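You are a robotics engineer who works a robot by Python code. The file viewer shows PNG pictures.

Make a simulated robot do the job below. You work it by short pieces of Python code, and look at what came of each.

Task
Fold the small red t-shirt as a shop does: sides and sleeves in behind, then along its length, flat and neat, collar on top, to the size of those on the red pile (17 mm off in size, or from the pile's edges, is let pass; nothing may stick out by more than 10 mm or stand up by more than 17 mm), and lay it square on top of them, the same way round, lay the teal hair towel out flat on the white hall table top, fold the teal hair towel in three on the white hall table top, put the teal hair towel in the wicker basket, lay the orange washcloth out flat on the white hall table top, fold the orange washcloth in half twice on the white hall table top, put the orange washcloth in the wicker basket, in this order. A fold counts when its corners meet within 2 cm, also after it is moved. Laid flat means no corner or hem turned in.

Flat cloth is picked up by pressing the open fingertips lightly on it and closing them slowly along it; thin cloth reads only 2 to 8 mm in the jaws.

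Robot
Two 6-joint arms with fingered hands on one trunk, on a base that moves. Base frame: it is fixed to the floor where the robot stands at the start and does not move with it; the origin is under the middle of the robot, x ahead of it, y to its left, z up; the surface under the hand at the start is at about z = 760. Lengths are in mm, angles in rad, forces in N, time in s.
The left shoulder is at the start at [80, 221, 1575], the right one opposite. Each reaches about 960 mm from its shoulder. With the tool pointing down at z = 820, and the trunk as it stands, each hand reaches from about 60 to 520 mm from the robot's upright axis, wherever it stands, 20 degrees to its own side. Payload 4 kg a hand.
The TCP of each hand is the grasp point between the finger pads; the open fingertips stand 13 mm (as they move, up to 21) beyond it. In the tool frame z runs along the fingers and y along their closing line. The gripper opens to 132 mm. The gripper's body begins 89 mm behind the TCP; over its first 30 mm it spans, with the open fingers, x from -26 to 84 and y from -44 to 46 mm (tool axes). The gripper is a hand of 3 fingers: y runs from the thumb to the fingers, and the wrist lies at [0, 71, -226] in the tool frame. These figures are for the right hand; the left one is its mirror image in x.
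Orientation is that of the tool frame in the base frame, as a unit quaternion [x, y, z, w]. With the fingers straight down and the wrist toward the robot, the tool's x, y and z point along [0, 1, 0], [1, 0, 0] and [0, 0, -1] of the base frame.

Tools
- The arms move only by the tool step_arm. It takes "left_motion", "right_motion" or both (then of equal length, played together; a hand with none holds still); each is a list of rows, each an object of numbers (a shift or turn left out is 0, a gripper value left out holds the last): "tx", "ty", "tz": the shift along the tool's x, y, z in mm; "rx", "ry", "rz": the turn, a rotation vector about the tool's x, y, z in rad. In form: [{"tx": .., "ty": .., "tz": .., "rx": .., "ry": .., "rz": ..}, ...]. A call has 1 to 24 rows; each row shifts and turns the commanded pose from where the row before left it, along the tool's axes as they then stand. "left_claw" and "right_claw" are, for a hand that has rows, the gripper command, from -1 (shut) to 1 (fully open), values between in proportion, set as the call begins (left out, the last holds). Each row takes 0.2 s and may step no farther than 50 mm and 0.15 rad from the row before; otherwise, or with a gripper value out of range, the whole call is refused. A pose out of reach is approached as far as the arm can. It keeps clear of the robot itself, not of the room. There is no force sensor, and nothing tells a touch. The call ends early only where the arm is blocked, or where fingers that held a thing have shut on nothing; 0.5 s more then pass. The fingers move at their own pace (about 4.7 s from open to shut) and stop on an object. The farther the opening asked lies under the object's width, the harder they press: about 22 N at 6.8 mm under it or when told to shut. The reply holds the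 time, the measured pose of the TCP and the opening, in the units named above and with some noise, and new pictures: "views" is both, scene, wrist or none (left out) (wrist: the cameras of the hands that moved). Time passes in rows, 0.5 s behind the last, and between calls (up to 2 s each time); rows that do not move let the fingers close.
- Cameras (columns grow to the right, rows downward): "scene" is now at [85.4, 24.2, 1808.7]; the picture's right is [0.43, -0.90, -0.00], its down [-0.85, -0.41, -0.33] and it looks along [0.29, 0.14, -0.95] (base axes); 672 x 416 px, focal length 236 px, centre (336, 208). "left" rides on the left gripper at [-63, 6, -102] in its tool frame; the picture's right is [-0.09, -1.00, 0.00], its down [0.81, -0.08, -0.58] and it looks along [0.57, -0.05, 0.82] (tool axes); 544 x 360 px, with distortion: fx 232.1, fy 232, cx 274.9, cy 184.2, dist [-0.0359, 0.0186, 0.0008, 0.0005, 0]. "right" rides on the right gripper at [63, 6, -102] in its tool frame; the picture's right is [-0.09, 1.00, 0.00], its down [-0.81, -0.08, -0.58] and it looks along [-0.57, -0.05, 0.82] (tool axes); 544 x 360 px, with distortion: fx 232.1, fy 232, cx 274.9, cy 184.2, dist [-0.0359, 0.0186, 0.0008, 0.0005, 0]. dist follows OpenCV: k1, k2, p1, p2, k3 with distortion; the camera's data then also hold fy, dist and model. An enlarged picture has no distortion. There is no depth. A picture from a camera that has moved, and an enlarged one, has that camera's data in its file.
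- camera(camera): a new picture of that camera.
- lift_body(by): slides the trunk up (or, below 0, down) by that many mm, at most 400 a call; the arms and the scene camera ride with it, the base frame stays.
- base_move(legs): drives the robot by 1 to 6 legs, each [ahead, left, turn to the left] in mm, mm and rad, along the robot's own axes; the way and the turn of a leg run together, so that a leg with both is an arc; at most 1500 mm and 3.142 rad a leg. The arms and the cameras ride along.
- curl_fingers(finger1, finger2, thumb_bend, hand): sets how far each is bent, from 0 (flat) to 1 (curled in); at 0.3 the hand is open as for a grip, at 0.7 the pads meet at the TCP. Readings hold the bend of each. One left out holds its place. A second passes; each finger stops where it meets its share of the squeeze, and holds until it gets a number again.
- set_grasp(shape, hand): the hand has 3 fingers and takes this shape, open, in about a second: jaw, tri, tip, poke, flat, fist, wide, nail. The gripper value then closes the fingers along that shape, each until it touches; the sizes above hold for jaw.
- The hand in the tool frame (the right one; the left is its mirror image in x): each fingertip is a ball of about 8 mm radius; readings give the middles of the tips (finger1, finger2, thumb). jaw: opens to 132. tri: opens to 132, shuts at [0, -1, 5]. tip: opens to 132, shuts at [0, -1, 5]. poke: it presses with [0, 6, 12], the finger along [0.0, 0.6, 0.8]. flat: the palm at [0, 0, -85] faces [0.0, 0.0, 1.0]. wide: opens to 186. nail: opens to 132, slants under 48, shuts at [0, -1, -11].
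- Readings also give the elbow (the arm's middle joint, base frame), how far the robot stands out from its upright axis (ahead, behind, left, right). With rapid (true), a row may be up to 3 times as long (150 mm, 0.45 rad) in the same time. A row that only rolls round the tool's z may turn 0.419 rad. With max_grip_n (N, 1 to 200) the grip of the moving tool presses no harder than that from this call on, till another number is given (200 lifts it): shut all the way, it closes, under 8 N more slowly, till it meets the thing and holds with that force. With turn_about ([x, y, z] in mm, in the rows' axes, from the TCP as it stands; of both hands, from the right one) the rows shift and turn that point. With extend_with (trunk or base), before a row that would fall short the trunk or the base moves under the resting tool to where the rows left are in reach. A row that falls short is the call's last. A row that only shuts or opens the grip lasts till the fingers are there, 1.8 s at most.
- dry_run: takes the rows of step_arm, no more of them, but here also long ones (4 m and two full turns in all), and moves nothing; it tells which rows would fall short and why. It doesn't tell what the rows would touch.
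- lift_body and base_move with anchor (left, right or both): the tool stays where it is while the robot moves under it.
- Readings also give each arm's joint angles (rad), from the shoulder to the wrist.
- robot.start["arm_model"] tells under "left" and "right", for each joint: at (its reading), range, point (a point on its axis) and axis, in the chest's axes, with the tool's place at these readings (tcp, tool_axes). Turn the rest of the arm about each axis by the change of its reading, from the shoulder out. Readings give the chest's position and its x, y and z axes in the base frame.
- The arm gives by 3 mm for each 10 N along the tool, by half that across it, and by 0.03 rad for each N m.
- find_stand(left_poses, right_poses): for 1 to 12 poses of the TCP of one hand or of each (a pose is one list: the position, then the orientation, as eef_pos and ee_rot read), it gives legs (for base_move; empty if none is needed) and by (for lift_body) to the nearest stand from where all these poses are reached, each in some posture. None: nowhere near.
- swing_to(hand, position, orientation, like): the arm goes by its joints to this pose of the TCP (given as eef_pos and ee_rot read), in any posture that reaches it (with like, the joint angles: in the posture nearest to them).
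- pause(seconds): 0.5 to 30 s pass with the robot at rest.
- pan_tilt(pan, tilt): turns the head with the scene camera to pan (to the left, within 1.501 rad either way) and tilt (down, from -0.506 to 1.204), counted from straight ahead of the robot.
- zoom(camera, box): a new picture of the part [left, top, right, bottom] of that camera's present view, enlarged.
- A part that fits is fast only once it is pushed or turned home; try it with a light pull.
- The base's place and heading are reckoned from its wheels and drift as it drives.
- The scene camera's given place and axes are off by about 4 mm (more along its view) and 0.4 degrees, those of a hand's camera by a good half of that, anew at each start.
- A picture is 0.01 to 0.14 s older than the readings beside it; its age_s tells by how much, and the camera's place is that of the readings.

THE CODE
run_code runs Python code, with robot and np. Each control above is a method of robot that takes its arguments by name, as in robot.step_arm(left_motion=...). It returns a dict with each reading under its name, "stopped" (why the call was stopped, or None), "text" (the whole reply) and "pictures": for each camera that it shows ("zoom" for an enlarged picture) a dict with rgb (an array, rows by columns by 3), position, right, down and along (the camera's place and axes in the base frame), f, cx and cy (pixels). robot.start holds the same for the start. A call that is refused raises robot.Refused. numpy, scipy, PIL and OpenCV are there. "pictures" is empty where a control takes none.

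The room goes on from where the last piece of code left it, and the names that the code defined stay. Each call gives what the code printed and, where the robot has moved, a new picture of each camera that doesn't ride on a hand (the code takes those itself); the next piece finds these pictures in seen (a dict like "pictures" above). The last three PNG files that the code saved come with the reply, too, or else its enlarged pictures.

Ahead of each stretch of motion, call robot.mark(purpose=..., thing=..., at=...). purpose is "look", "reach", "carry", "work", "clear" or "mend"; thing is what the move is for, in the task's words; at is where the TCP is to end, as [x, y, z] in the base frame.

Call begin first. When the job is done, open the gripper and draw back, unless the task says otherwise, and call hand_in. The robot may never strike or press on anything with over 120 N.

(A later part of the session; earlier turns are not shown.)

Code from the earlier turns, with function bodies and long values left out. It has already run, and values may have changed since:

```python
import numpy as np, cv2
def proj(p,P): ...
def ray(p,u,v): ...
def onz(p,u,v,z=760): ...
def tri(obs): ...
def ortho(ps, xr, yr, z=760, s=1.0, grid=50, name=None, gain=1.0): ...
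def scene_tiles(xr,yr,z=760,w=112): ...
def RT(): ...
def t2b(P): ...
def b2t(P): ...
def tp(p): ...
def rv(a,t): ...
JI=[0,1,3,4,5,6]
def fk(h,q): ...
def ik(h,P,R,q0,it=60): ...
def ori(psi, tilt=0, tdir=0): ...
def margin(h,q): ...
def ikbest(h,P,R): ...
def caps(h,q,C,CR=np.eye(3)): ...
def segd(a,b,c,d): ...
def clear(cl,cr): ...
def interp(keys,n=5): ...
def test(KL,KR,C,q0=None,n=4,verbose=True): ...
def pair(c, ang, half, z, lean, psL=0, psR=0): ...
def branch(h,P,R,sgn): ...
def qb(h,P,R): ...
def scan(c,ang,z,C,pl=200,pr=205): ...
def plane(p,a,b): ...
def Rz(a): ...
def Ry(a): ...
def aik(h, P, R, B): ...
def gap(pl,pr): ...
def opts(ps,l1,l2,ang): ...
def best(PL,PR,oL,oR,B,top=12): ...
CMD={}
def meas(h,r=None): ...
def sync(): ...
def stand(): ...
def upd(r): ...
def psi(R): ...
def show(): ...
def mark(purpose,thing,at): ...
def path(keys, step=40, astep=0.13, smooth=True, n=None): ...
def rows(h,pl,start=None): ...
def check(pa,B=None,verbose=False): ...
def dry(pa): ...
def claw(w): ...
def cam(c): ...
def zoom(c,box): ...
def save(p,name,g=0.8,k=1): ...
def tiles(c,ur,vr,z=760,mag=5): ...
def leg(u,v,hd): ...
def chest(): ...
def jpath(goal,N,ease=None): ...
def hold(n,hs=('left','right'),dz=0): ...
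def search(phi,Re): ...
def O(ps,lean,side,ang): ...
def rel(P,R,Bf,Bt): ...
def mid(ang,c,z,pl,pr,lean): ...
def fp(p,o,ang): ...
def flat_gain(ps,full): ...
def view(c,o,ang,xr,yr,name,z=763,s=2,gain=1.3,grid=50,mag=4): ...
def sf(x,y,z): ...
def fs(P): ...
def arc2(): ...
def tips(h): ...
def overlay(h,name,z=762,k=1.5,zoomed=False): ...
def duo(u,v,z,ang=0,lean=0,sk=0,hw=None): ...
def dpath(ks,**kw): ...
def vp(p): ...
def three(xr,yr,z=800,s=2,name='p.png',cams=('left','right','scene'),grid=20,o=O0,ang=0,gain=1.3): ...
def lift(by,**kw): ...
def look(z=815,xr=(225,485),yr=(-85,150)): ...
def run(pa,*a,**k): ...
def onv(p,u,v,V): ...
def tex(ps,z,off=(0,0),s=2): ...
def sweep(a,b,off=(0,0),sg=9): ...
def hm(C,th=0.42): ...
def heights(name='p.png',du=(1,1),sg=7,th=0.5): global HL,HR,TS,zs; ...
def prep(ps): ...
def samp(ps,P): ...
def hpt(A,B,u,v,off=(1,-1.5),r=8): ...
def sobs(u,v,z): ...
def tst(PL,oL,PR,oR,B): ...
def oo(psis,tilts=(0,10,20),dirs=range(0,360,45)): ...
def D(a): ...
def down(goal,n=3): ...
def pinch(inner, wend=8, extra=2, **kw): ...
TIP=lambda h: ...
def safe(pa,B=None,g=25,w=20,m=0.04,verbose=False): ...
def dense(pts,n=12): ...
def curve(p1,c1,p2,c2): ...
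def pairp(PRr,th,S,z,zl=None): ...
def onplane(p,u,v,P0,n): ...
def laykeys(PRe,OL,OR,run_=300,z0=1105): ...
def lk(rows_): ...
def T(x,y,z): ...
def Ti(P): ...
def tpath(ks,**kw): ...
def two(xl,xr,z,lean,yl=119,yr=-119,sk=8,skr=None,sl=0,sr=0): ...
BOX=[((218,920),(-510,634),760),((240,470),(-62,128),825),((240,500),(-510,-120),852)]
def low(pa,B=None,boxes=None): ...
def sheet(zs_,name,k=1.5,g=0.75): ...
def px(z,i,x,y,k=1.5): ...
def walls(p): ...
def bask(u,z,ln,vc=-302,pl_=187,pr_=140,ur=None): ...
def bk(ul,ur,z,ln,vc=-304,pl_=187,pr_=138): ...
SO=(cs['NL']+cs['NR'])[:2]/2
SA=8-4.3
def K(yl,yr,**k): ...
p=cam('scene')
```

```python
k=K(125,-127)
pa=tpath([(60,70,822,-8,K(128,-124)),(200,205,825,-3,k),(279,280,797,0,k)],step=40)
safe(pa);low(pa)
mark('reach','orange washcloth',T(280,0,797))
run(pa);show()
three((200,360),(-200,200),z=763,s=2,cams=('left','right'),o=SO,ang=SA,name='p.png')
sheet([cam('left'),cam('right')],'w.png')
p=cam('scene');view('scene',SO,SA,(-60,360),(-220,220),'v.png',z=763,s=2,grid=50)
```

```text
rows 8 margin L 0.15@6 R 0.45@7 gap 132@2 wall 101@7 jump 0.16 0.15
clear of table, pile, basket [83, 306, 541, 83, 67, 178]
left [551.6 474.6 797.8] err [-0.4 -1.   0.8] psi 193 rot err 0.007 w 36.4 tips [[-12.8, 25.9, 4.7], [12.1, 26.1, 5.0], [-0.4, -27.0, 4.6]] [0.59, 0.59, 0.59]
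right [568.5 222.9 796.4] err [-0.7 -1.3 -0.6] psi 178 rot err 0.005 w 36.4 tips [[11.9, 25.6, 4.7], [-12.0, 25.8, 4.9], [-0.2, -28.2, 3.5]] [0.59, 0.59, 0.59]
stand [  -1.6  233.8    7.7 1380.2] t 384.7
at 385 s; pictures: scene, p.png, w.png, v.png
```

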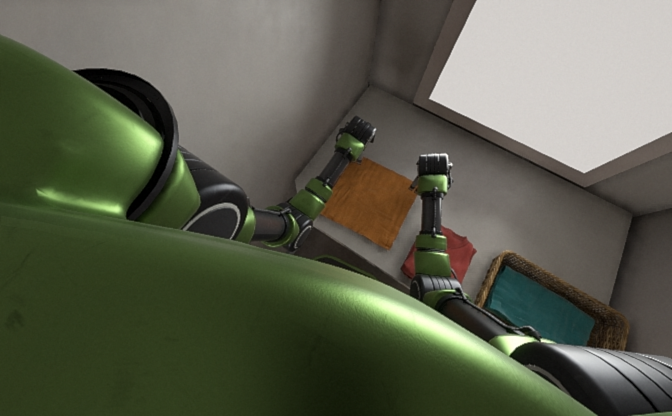

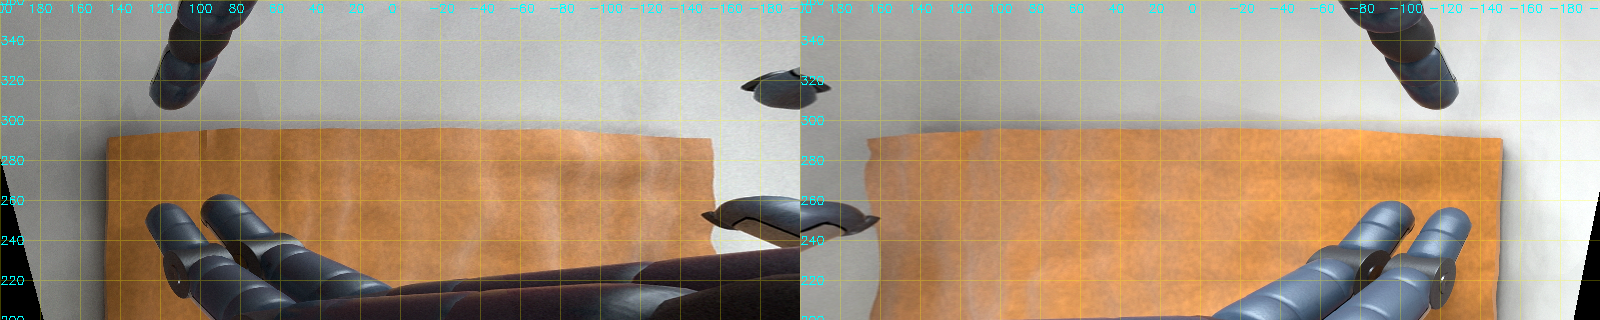

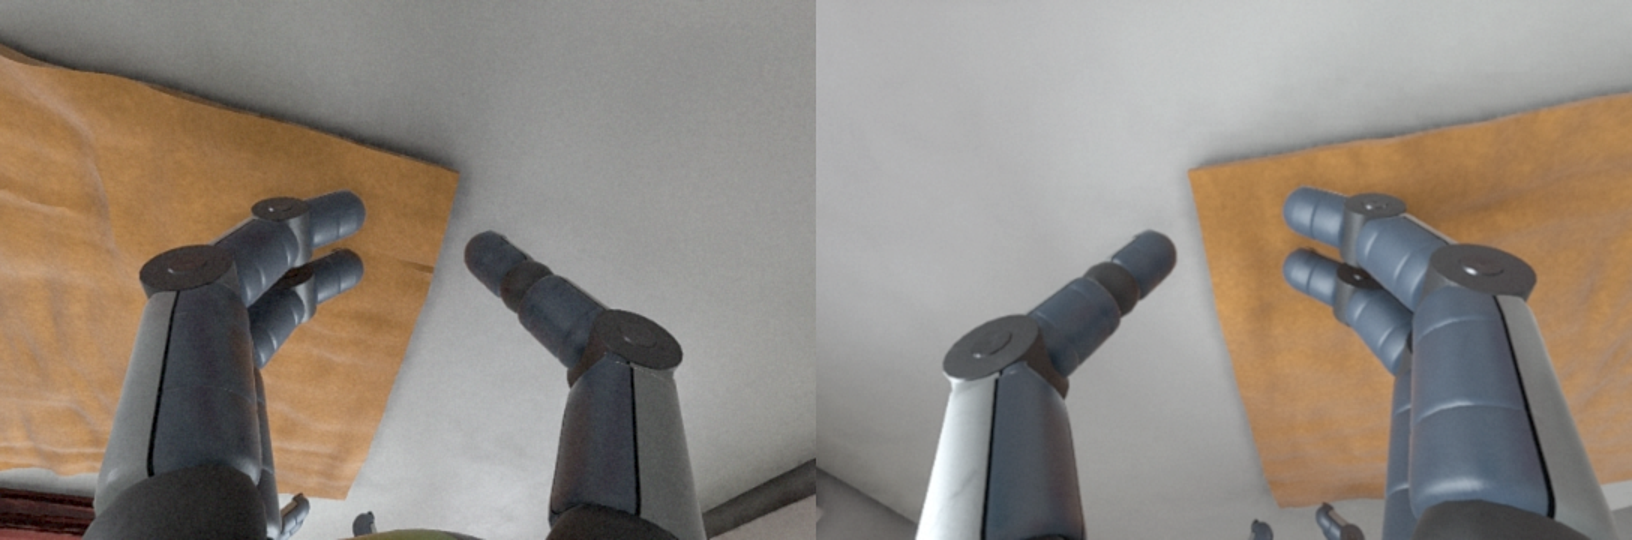

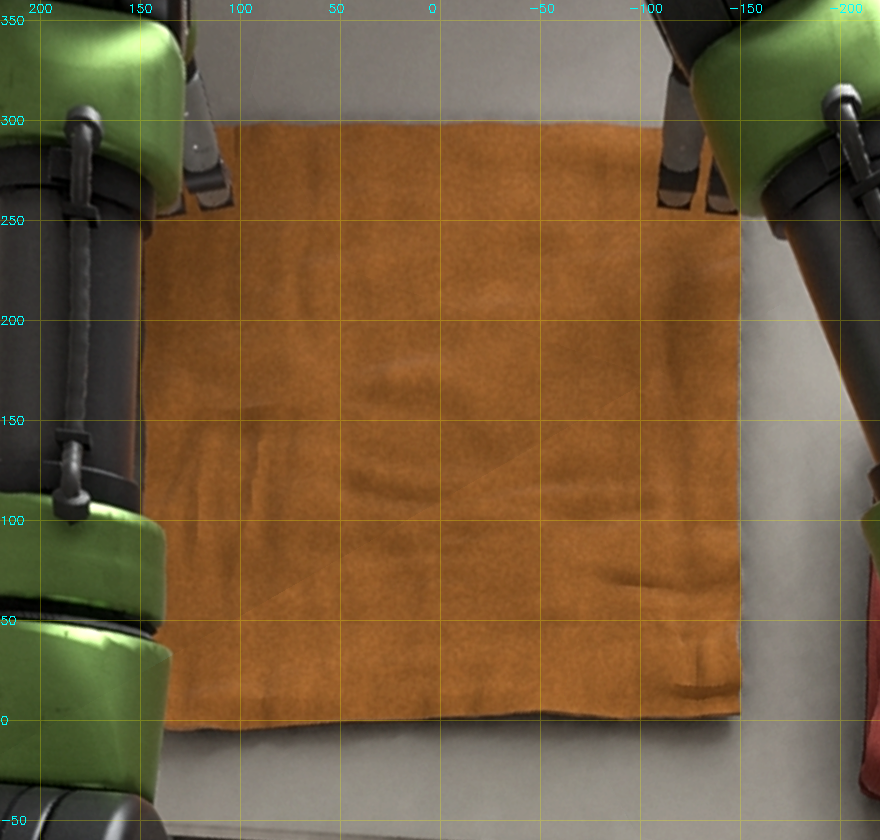

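```python
mark('reach','orange washcloth',T(279,0,773.5))
l,r=two(278,279,773.3,0,**k)
down({'left':l,'right':r},n=3);show()
pinch({'left':1,'right':1},wend=4);show()
sheet([cam('left'),cam('right')],'w.png')
```

```text
left [551.1 474.5 776. ] err [ 0.2 -1.1  2.7] psi 193 rot err 0.008 w 36.4 tips [[-12.8, 25.9, 4.7], [12.1, 26.1, 5.0], [-0.4, -27.0, 4.6]] [0.59, 0.59, 0.59]
right [567.8 223.6 776.3] err [-0.4 -0.5  3. ] psi 178 rot err 0.005 w 37.0 tips [[11.9, 25.6, 4.7], [-12.0, 25.8, 4.9], [-0.2, -28.2, 3.5]] [0.59, 0.59, 0.59]
stand [  -1.6  233.8    7.7 1380.5] t 385.9
left [536.5 470.6 776.9] err [ 1.1 -1.2  3.6] psi 193 rot err 0.009 w 2.8 tips [[-11.7, 11.2, 5.6], [12.0, 6.3, 6.3], [-0.4, -13.9, 4.3]] [0.67, 0.7, 0.68]
right [552.  224.9 776.4] err [0.2 0.  3.1] psi 178 rot err 0.004 w 0.0 tips [[12.5, 9.5, 4.9], [-12.5, 8.2, 4.5], [0.5, -5.8, 5.3]] [0.69, 0.7, 0.7]
stand [  -1.6  233.8    7.8 1380.3] t 388.1
at 388 s; pictures: scene, w.png
```

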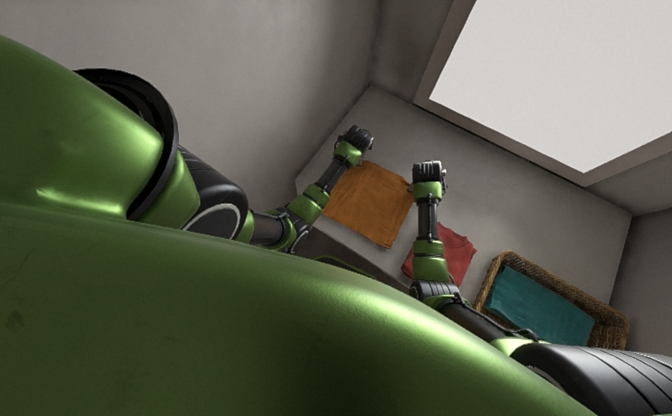

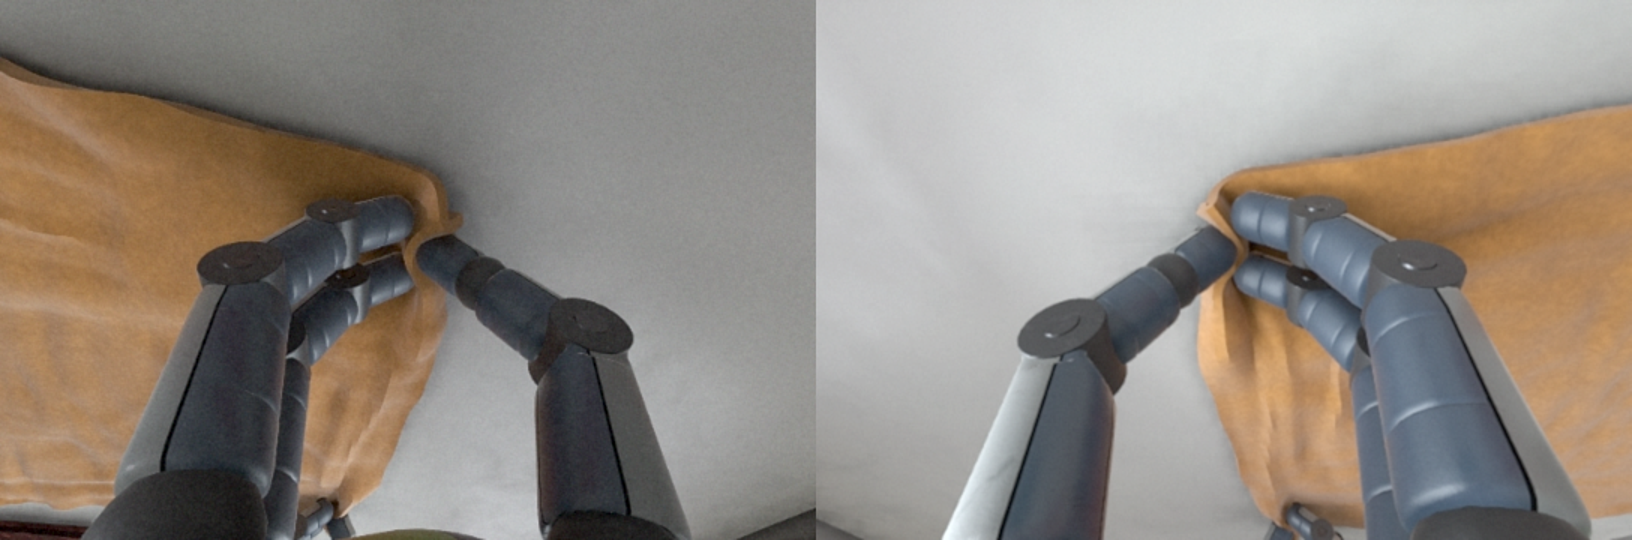

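```python
a=zoom('left',[230,90,350,210]);b=zoom('right',[210,90,330,210]);sheet([a,b],'w.png',k=1.5)
```

```text
at 388 s; pictures: w.png
```

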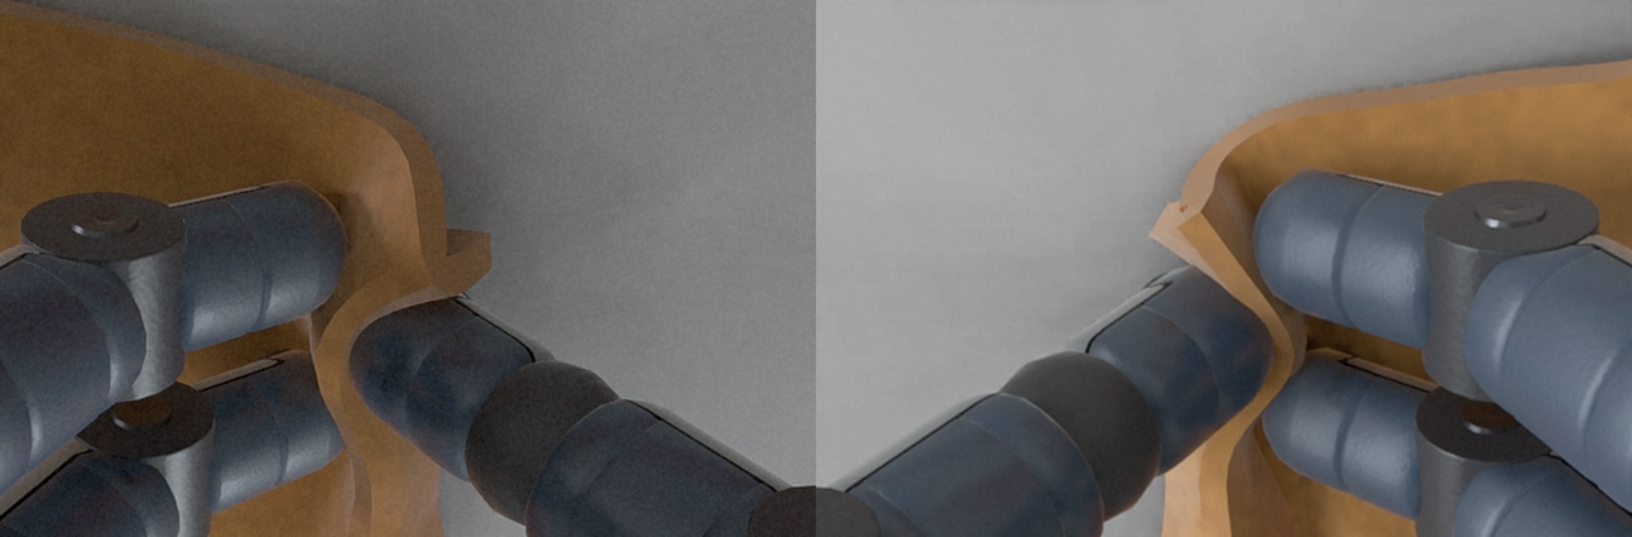

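```python
print(Ti(CMD['left'][0]),Ti(CMD['right'][0]))
k2=K(123,-125)
pa=tpath([(255,255,797,0,k2),(205,205,852,-10,k2),(148,148,882,-15,k2),(92,92,856,-24,k2),(48,48,818,-29,k2)],step=22)
safe(pa);low(pa)
mark('work','orange washcloth',T(25,0,790))
run(pa);show()
sheet([cam('left'),cam('right')],'w.png')
three((-60,220),(-200,200),z=765,s=2,cams=('left','right'),o=SO,ang=SA,name='p.png')
p=cam('scene');view('scene',SO,SA,(-60,360),(-220,220),'v.png',z=763,s=2,grid=50)
```

```text
[262.2 122.2 773.3] [ 262.6 -125.3  773.3]
rows 13 margin L 0.16@0 R 0.40@8 gap 128@0 wall 74@12 jump 0.28 0.16
clear of table, pile, basket [80, 295, 527, 80, 55, 179]
left [321.2 457.8 817.6] err [-0.4 -1.  -0.4] psi 195 rot err 0.001 w 3.1 tips [[-12.1, 7.8, 4.5], [10.3, 5.3, 4.7], [0.5, -8.3, 2.3]] [0.7, 0.71, 0.69]
right [337.2 210.8 817.4] err [-0.4 -0.5 -0.6] psi 177 rot err 0.003 w 0.0 tips [[12.5, 9.5, 4.9], [-12.5, 8.2, 4.5], [0.5, -5.8, 5.3]] [0.7, 0.7, 0.7]
stand [  -1.6  233.8    7.7 1380.2] t 391.8
at 393 s; pictures: scene, w.png, p.png, v.png
```

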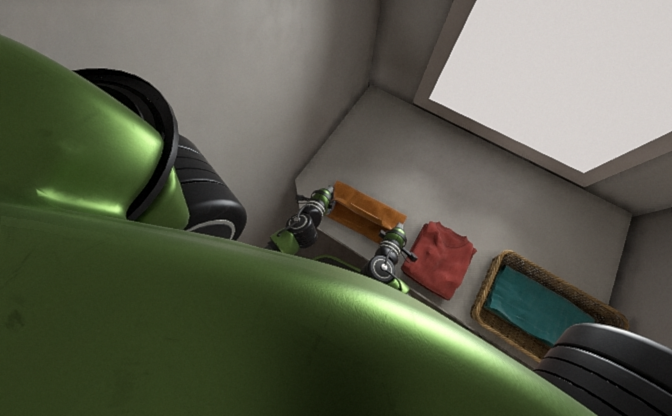

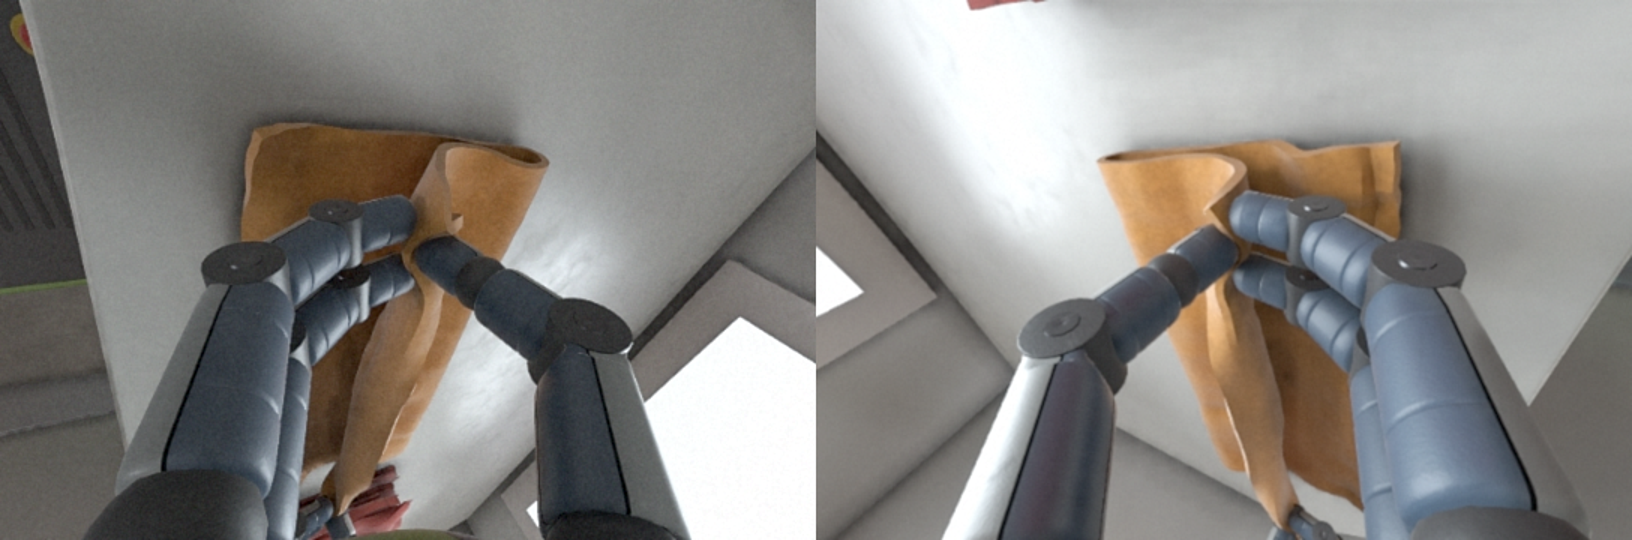

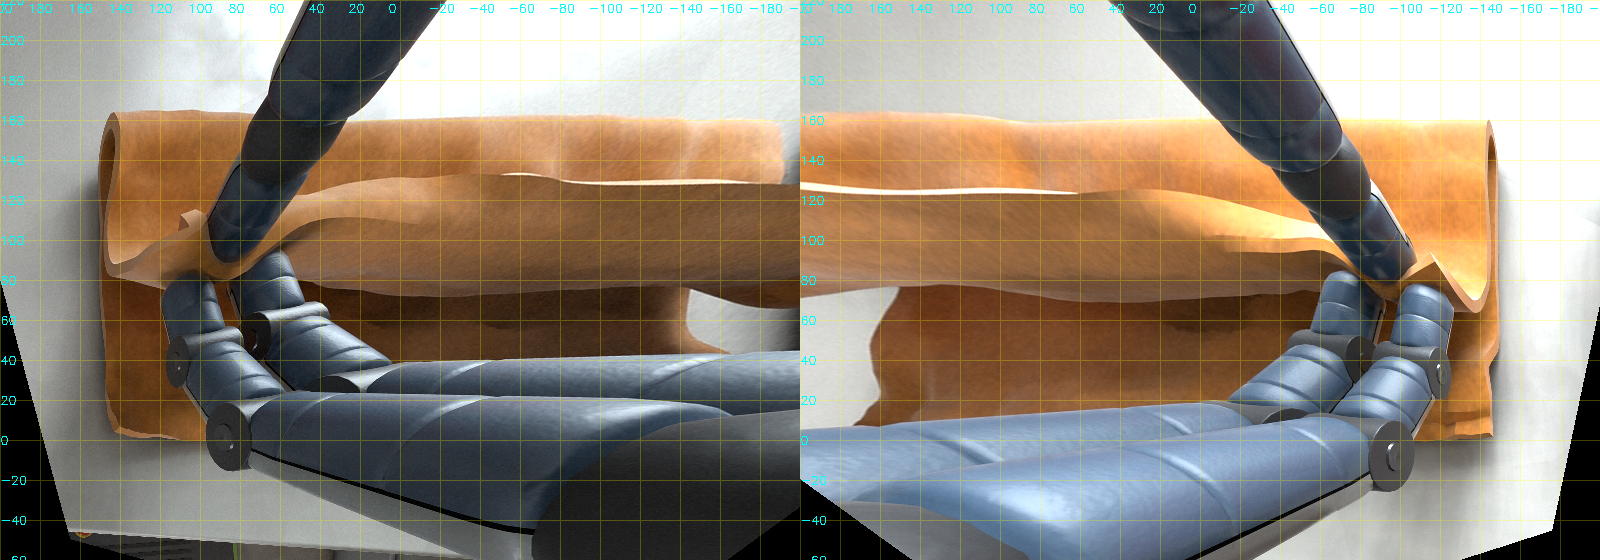

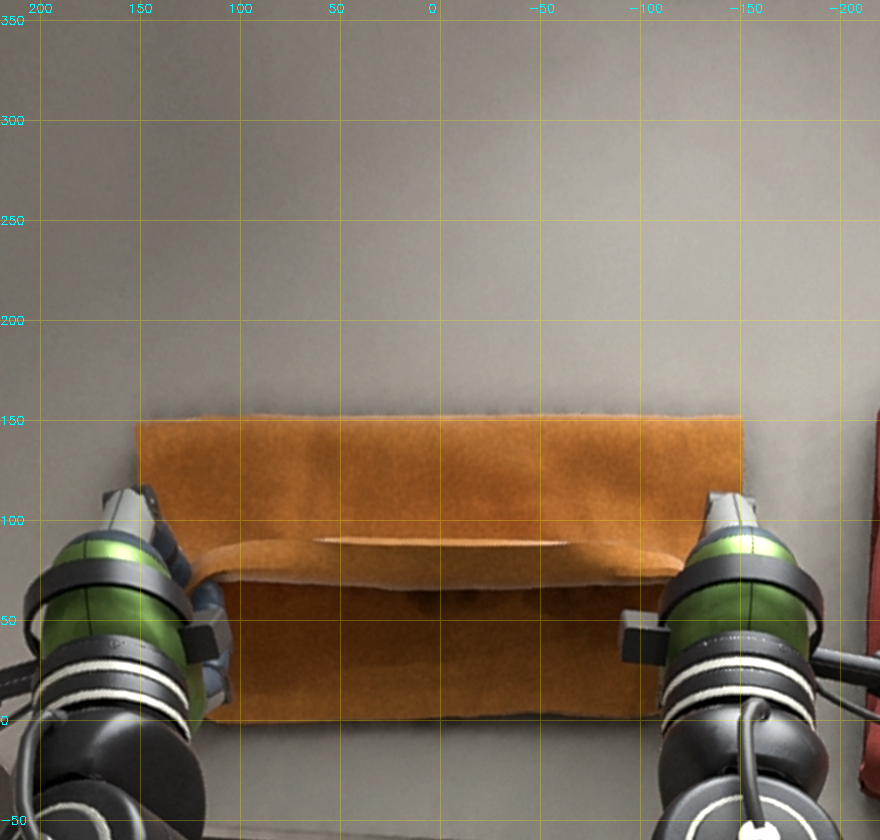

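```python
k3=K(124,-126)
for ln in(-33,-37,-40):
    pa=tpath([(33,35,803,(ln-29)/2,k3),(21,24,788,ln,k3)],step=14)
    check(pa);low(pa)
```

```text
rows 3 margin L 0.36@2 R 0.57@2 gap 130@0 wall 36@2 jump 0.19 0.07
clear of table, pile, basket [60, 288, 525, 60, 22, 170]
rows 3 margin L 0.35@2 R 0.51@2 gap 130@0 wall 20@2 jump 0.25 0.09
clear of table, pile, basket [57, 287, 525, 57, 17, 164]
rows 3 margin L 0.35@2 R 0.47@2 gap 130@0 wall 7@2 jump 0.29 0.10
clear of table, pile, basket [54, 286, 525, 54, 13, 160]
at 393 s; pictures: none, as the robot has not moved
```

```python
pa=tpath([(33,35,803,-31,k3),(22,25,788,-33,k3)],step=12)
safe(pa);run(pa);show()
a=zoom('left',[170,30,410,270]);b=zoom('right',[150,30,390,270]);sheet([a,b],'w.png',k=1.5)
p=cam('scene');view('scene',SO,SA,(-60,220),(-220,220),'v.png',z=768,s=3,grid=20)
```

```text
rows 4 margin L 0.36@3 R 0.56@0 gap 129@0 wall 38@3 jump 0.14 0.05
left [295.3 457.5 787.9] err [-0.3 -0.6 -0.1] psi 196 rot err 0.003 w 3.1 tips [[-12.1, 7.8, 4.5], [10.3, 5.3, 4.7], [0.5, -8.3, 2.3]] [0.7, 0.71, 0.69]
right [314.2 209.  788. ] err [-0.5  0.2  0. ] psi 176 rot err 0.005 w 0.0 tips [[12.5, 9.5, 4.9], [-12.5, 8.2, 4.5], [0.5, -5.8, 5.3]] [0.7, 0.7, 0.7]
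stand [  -1.6  233.8    7.7 1380.2] t 394.8
at 395 s; pictures: scene, w.png, v.png
```

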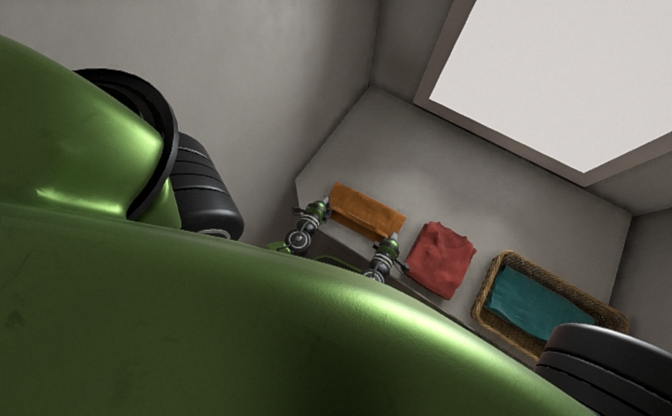

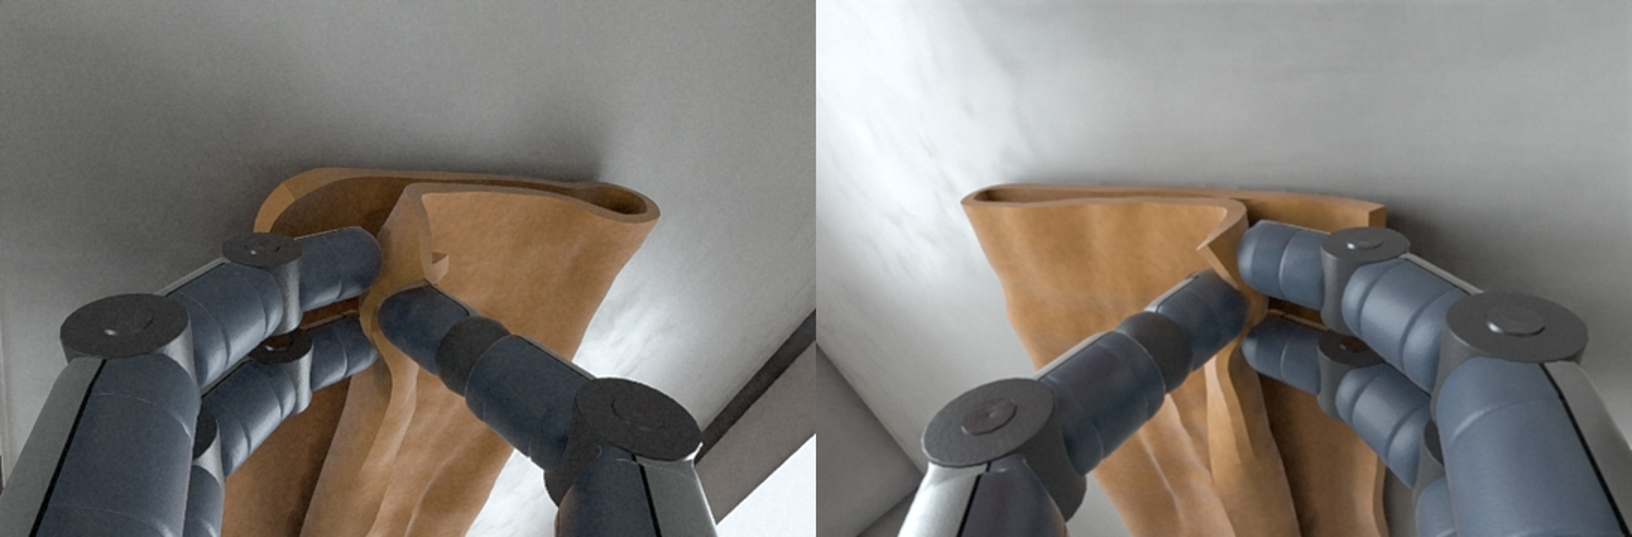

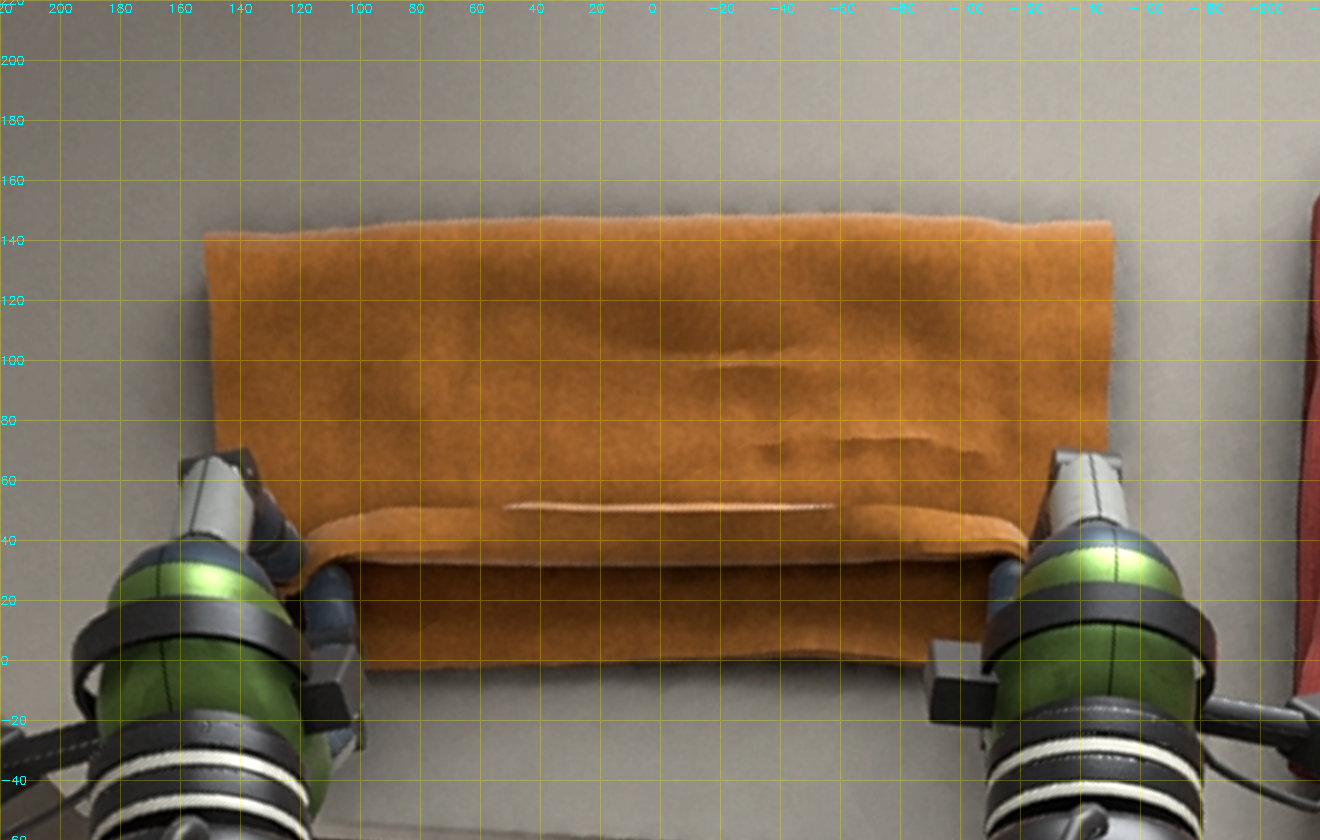

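```python
def tipw(h,i=2):
    P,R=meas(h);return P+R@np.array(TIP(h))[i]
t0={h:tipw(h) for h in CMD};print({h:Ti(t0[h]) for h in t0})
N=7;pa={h:[] for h in CMD}
for i in range(1,N+1):
    f=i/N;w=min(30,max(0,5.6*i-2));ln=-33+28*f
    l,r=two(0,0,0,ln,**k3)
    for h,(P,R) in (('left',l),('right',r)):
        tp=t0[h]+[0,0,(784-t0[h][2])*f]
        pa[h].append((tp-R@np.array([0,-(w+16)/2,4.3]),R))
for h in pa: print([np.round(Ti(p),0).tolist() for p,R in pa[h]], [round((p+R@[0,(min(30,5.6*(i+1)-2)+17)/2,4.7])[2]-8) for i,(p,R) in enumerate(pa[h])])
safe(pa);low(pa)
mark('clear','orange washcloth',(pa['left'][-1][0]+pa['right'][-1][0])/2)
run(pa,L=30,R=30);show()
a=zoom('left',[170,30,410,270]);b=zoom('right',[150,30,390,270]);sheet([a,b],'w.png',k=1.5)
p=cam('scene');view('scene',SO,SA,(-60,220),(-220,220),'v.png',z=768,s=3,grid=20)
```

```text
{'left': array([ 29.9, 124.4, 790.5]), 'right': array([  32.2, -126.8,  786.7])}
[[19.0, 123.0, 789.0], [17.0, 122.0, 787.0], [14.0, 122.0, 786.0], [11.0, 121.0, 786.0], [9.0, 121.0, 785.0], [7.0, 120.0, 786.0], [7.0, 120.0, 786.0]] [772, 770, 768, 768, 768, 769, 772]
[[22.0, -126.0, 785.0], [19.0, -126.0, 785.0], [16.0, -125.0, 784.0], [14.0, -125.0, 784.0], [11.0, -125.0, 784.0], [9.0, -124.0, 785.0], [9.0, -124.0, 786.0]] [768, 767, 766, 766, 767, 769, 772]
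rows 7 margin L 0.37@0 R 0.49@6 gap 125@6 wall 45@0 jump 0.23 0.09
clear of table, pile, basket [64, 287, 524, 61, 24, 175]
left [280.7 453.1 785.8] err [-0.1 -0.4 -0.5] psi 194 rot err 0.007 w 31.1 tips [[-12.7, 22.9, 4.7], [12.0, 22.9, 5.2], [0.2, -23.8, 3.9]] [0.61, 0.61, 0.61]
right [298.  208.7 785.4] err [-0.7 -0.6 -0.9] psi 177 rot err 0.005 w 31.1 tips [[11.3, 24.7, 5.0], [-11.8, 23.6, 5.8], [0.4, -23.5, 4.0]] [0.6, 0.61, 0.6]
stand [  -1.6  233.8    7.7 1380.2] t 396.9
Traceback (most recent call last):
  File "code191", line 15, in <module>
    a=zoom('left',[170,30,410,270]);b=zoom('right',[150,30,390,270]);sheet([a,b],'w.png',k=1.5)
  File "code13", line 72, in zoom
    def zoom(c,box): return tp(robot.zoom(camera=c,box=[int(x) for x in box])['pictures']['zoom'])
                            ~~^^^^^^^^^^^^^^^^^^^^^^^^^^^^^^^^^^^^^^^^^^^^^^^^^^^^^^^^^^^^^^^^^^^^
TypeError: 'numpy.ndarray' object is not callable
at 397 s; pictures: scene, 2613_zoom.png
```

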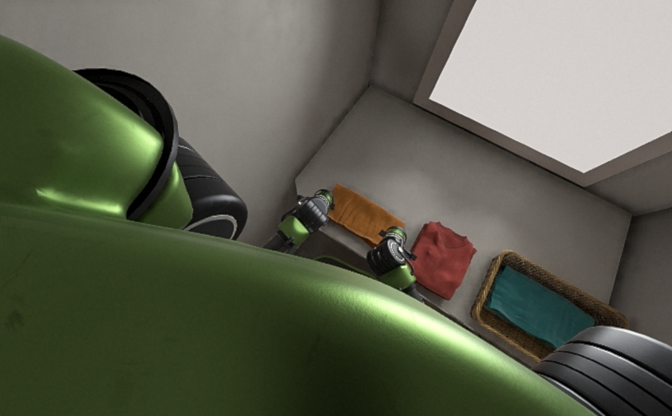

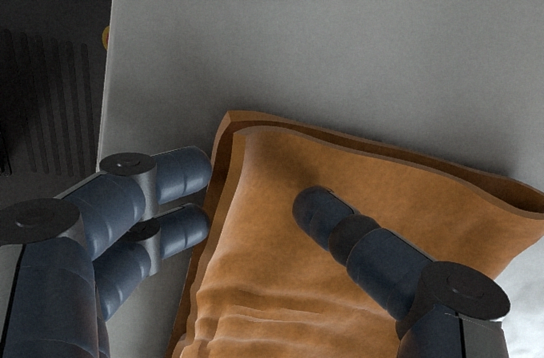

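```python
import linecache
def tp(p):
    q=dict(p)
    for k in('position','right','down','along'): q[k]=b2t(p[k])
    return q
a=zoom('left',[170,30,410,270]);b=zoom('right',[150,30,390,270]);sheet([a,b],'w.png',k=1.5)
p=cam('scene');view('scene',SO,SA,(-60,220),(-220,220),'v.png',z=768,s=3,grid=20)
three((-60,200),(-200,200),z=768,s=2,cams=('left','right'),o=SO,ang=SA,name='p.png',gain=1.1)
```

```text
at 397 s; pictures: w.png, v.png, p.png
```

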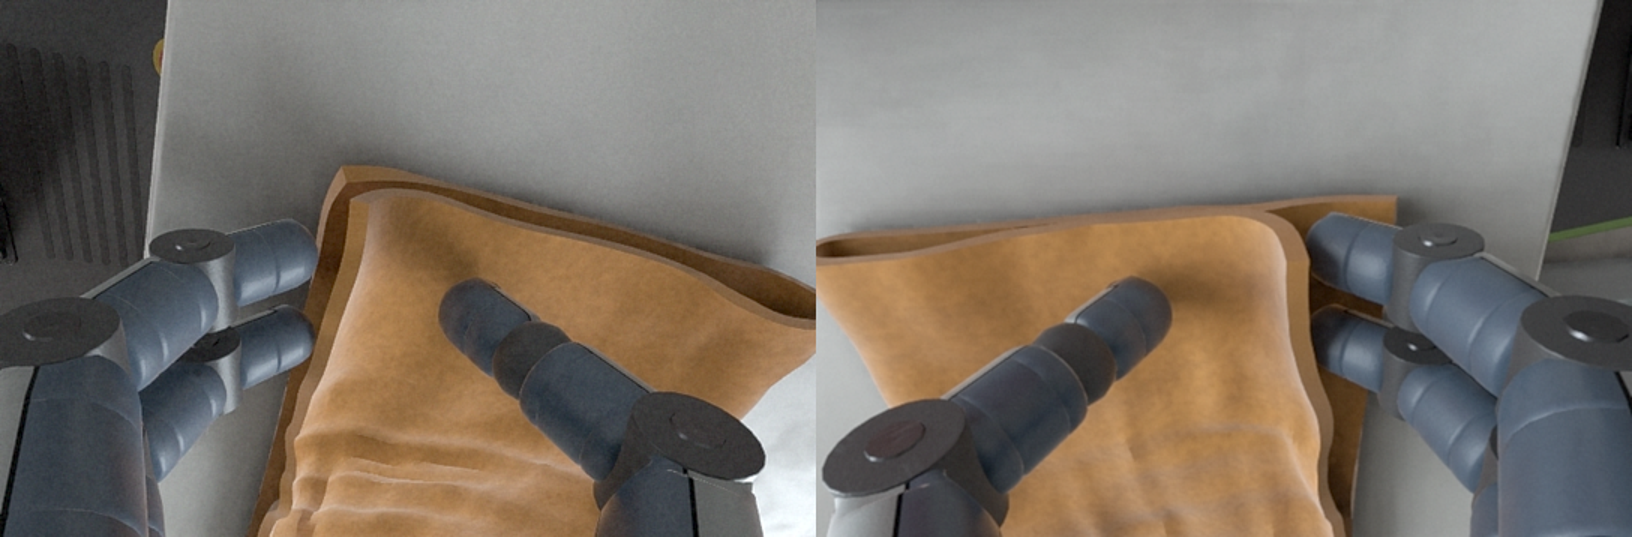

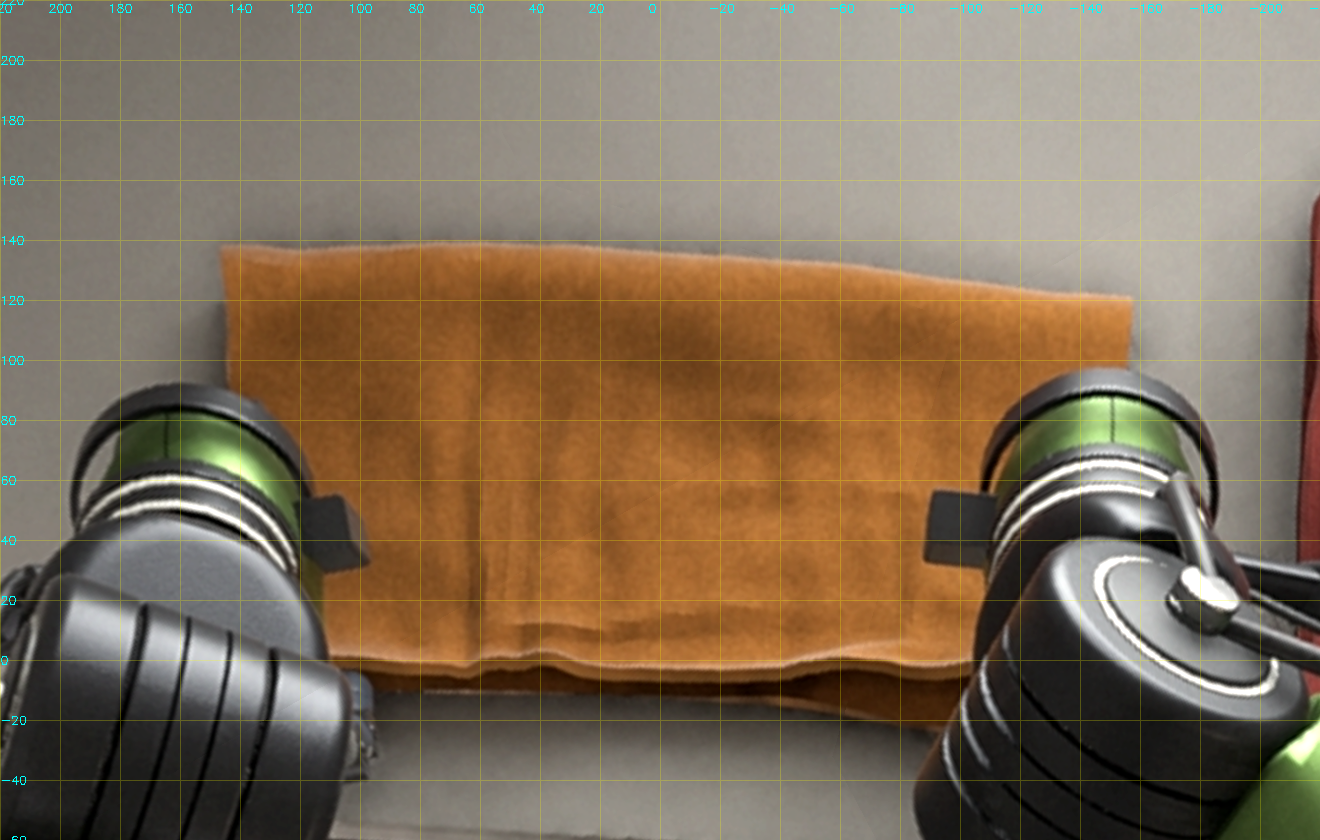

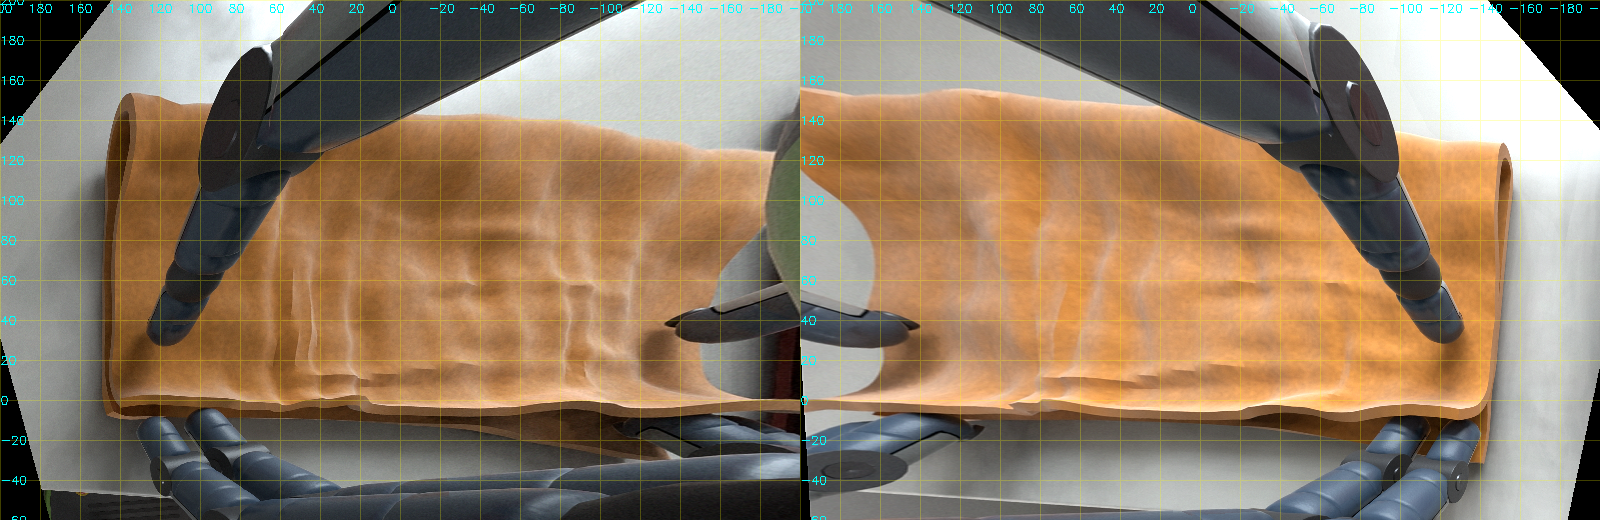

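```python
def thumbpose(h,x,y,z,ln,w=31):
    l,r=two(0,0,0,ln,**k3);R=(l if h=='left' else r)[1]
    return (T(x,y,z)-R@np.array([0,-(w+16.5)/2,4.0]),R)
keys={'left':[thumbpose('left',24,126,782,2),thumbpose('left',10,128,779,6),thumbpose('left',-14,130,778.5,6),thumbpose('left',-22,130,785,5),thumbpose('left',-24,132,812,2)],
      'right':[thumbpose('right',24,-127,782,2),thumbpose('right',5,-129,778,6),thumbpose('right',-30,-130,777.5,6),thumbpose('right',-38,-130,785,5),thumbpose('right',-38,-132,812,2)]}
pa=path(keys,step=12)
check(pa);low(pa)
for h in pa: print([np.round(Ti(p),0).tolist() for p,R in pa[h]], [round((p+R@[0,24,4.7])[2]-8) for i,(p,R) in enumerate(pa[h])])
```

```text
rows 9 margin L 0.24@8 R 0.33@8 gap 127@0 wall 90@8 jump 0.04 0.05
clear of table, pile, basket [70, 291, 532, 69, 41, 192]
[[1.0, 122.0, 787.0], [-7.0, 123.0, 786.0], [-16.0, 124.0, 785.0], [-23.0, 125.0, 785.0], [-31.0, 125.0, 785.0], [-39.0, 126.0, 786.0], [-46.0, 126.0, 793.0], [-47.0, 127.0, 804.0], [-47.0, 128.0, 817.0]] [775, 775, 775, 775, 775, 775, 783, 792, 805]
[[0.0, -125.0, 787.0], [-10.0, -126.0, 785.0], [-22.0, -127.0, 784.0], [-34.0, -127.0, 784.0], [-45.0, -127.0, 784.0], [-56.0, -127.0, 785.0], [-61.0, -128.0, 794.0], [-61.0, -129.0, 804.0], [-61.0, -130.0, 817.0]] [775, 774, 774, 774, 774, 774, 783, 793, 805]
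at 397 s; pictures: none, as the robot has not moved
```

```python
safe(pa)
mark('work','orange washcloth',(pa['left'][-1][0]+pa['right'][-1][0])/2)
run(pa);show()
sheet([cam('left'),cam('right')],'w.png')
p=cam('scene');view('scene',SO,SA,(-60,220),(-220,220),'v.png',z=768,s=3,grid=20)
three((-60,200),(-200,200),z=766,s=2,cams=('left','right'),o=SO,ang=SA,name='p.png',gain=1.1)
```

```text
rows 9 margin L 0.24@8 R 0.33@8 gap 127@0 wall 90@8 jump 0.04 0.05
left [225.7 456.9 817. ] err [-0.6 -0.6  0.2] psi 194 rot err 0.002 w 31.1 tips [[-12.7, 22.9, 4.7], [12.0, 22.9, 5.2], [0.2, -23.8, 3.9]] [0.61, 0.61, 0.61]
right [227.9 198.4 816.1] err [-0.7 -1.3 -0.7] psi 177 rot err 0.005 w 30.8 tips [[12.3, 23.3, 5.3], [-11.8, 23.6, 5.8], [0.4, -23.5, 4.0]] [0.61, 0.61, 0.6]
stand [  -1.6  233.8    7.7 1380.2] t 399.4
at 399 s; pictures: scene, w.png, v.png, p.png
```

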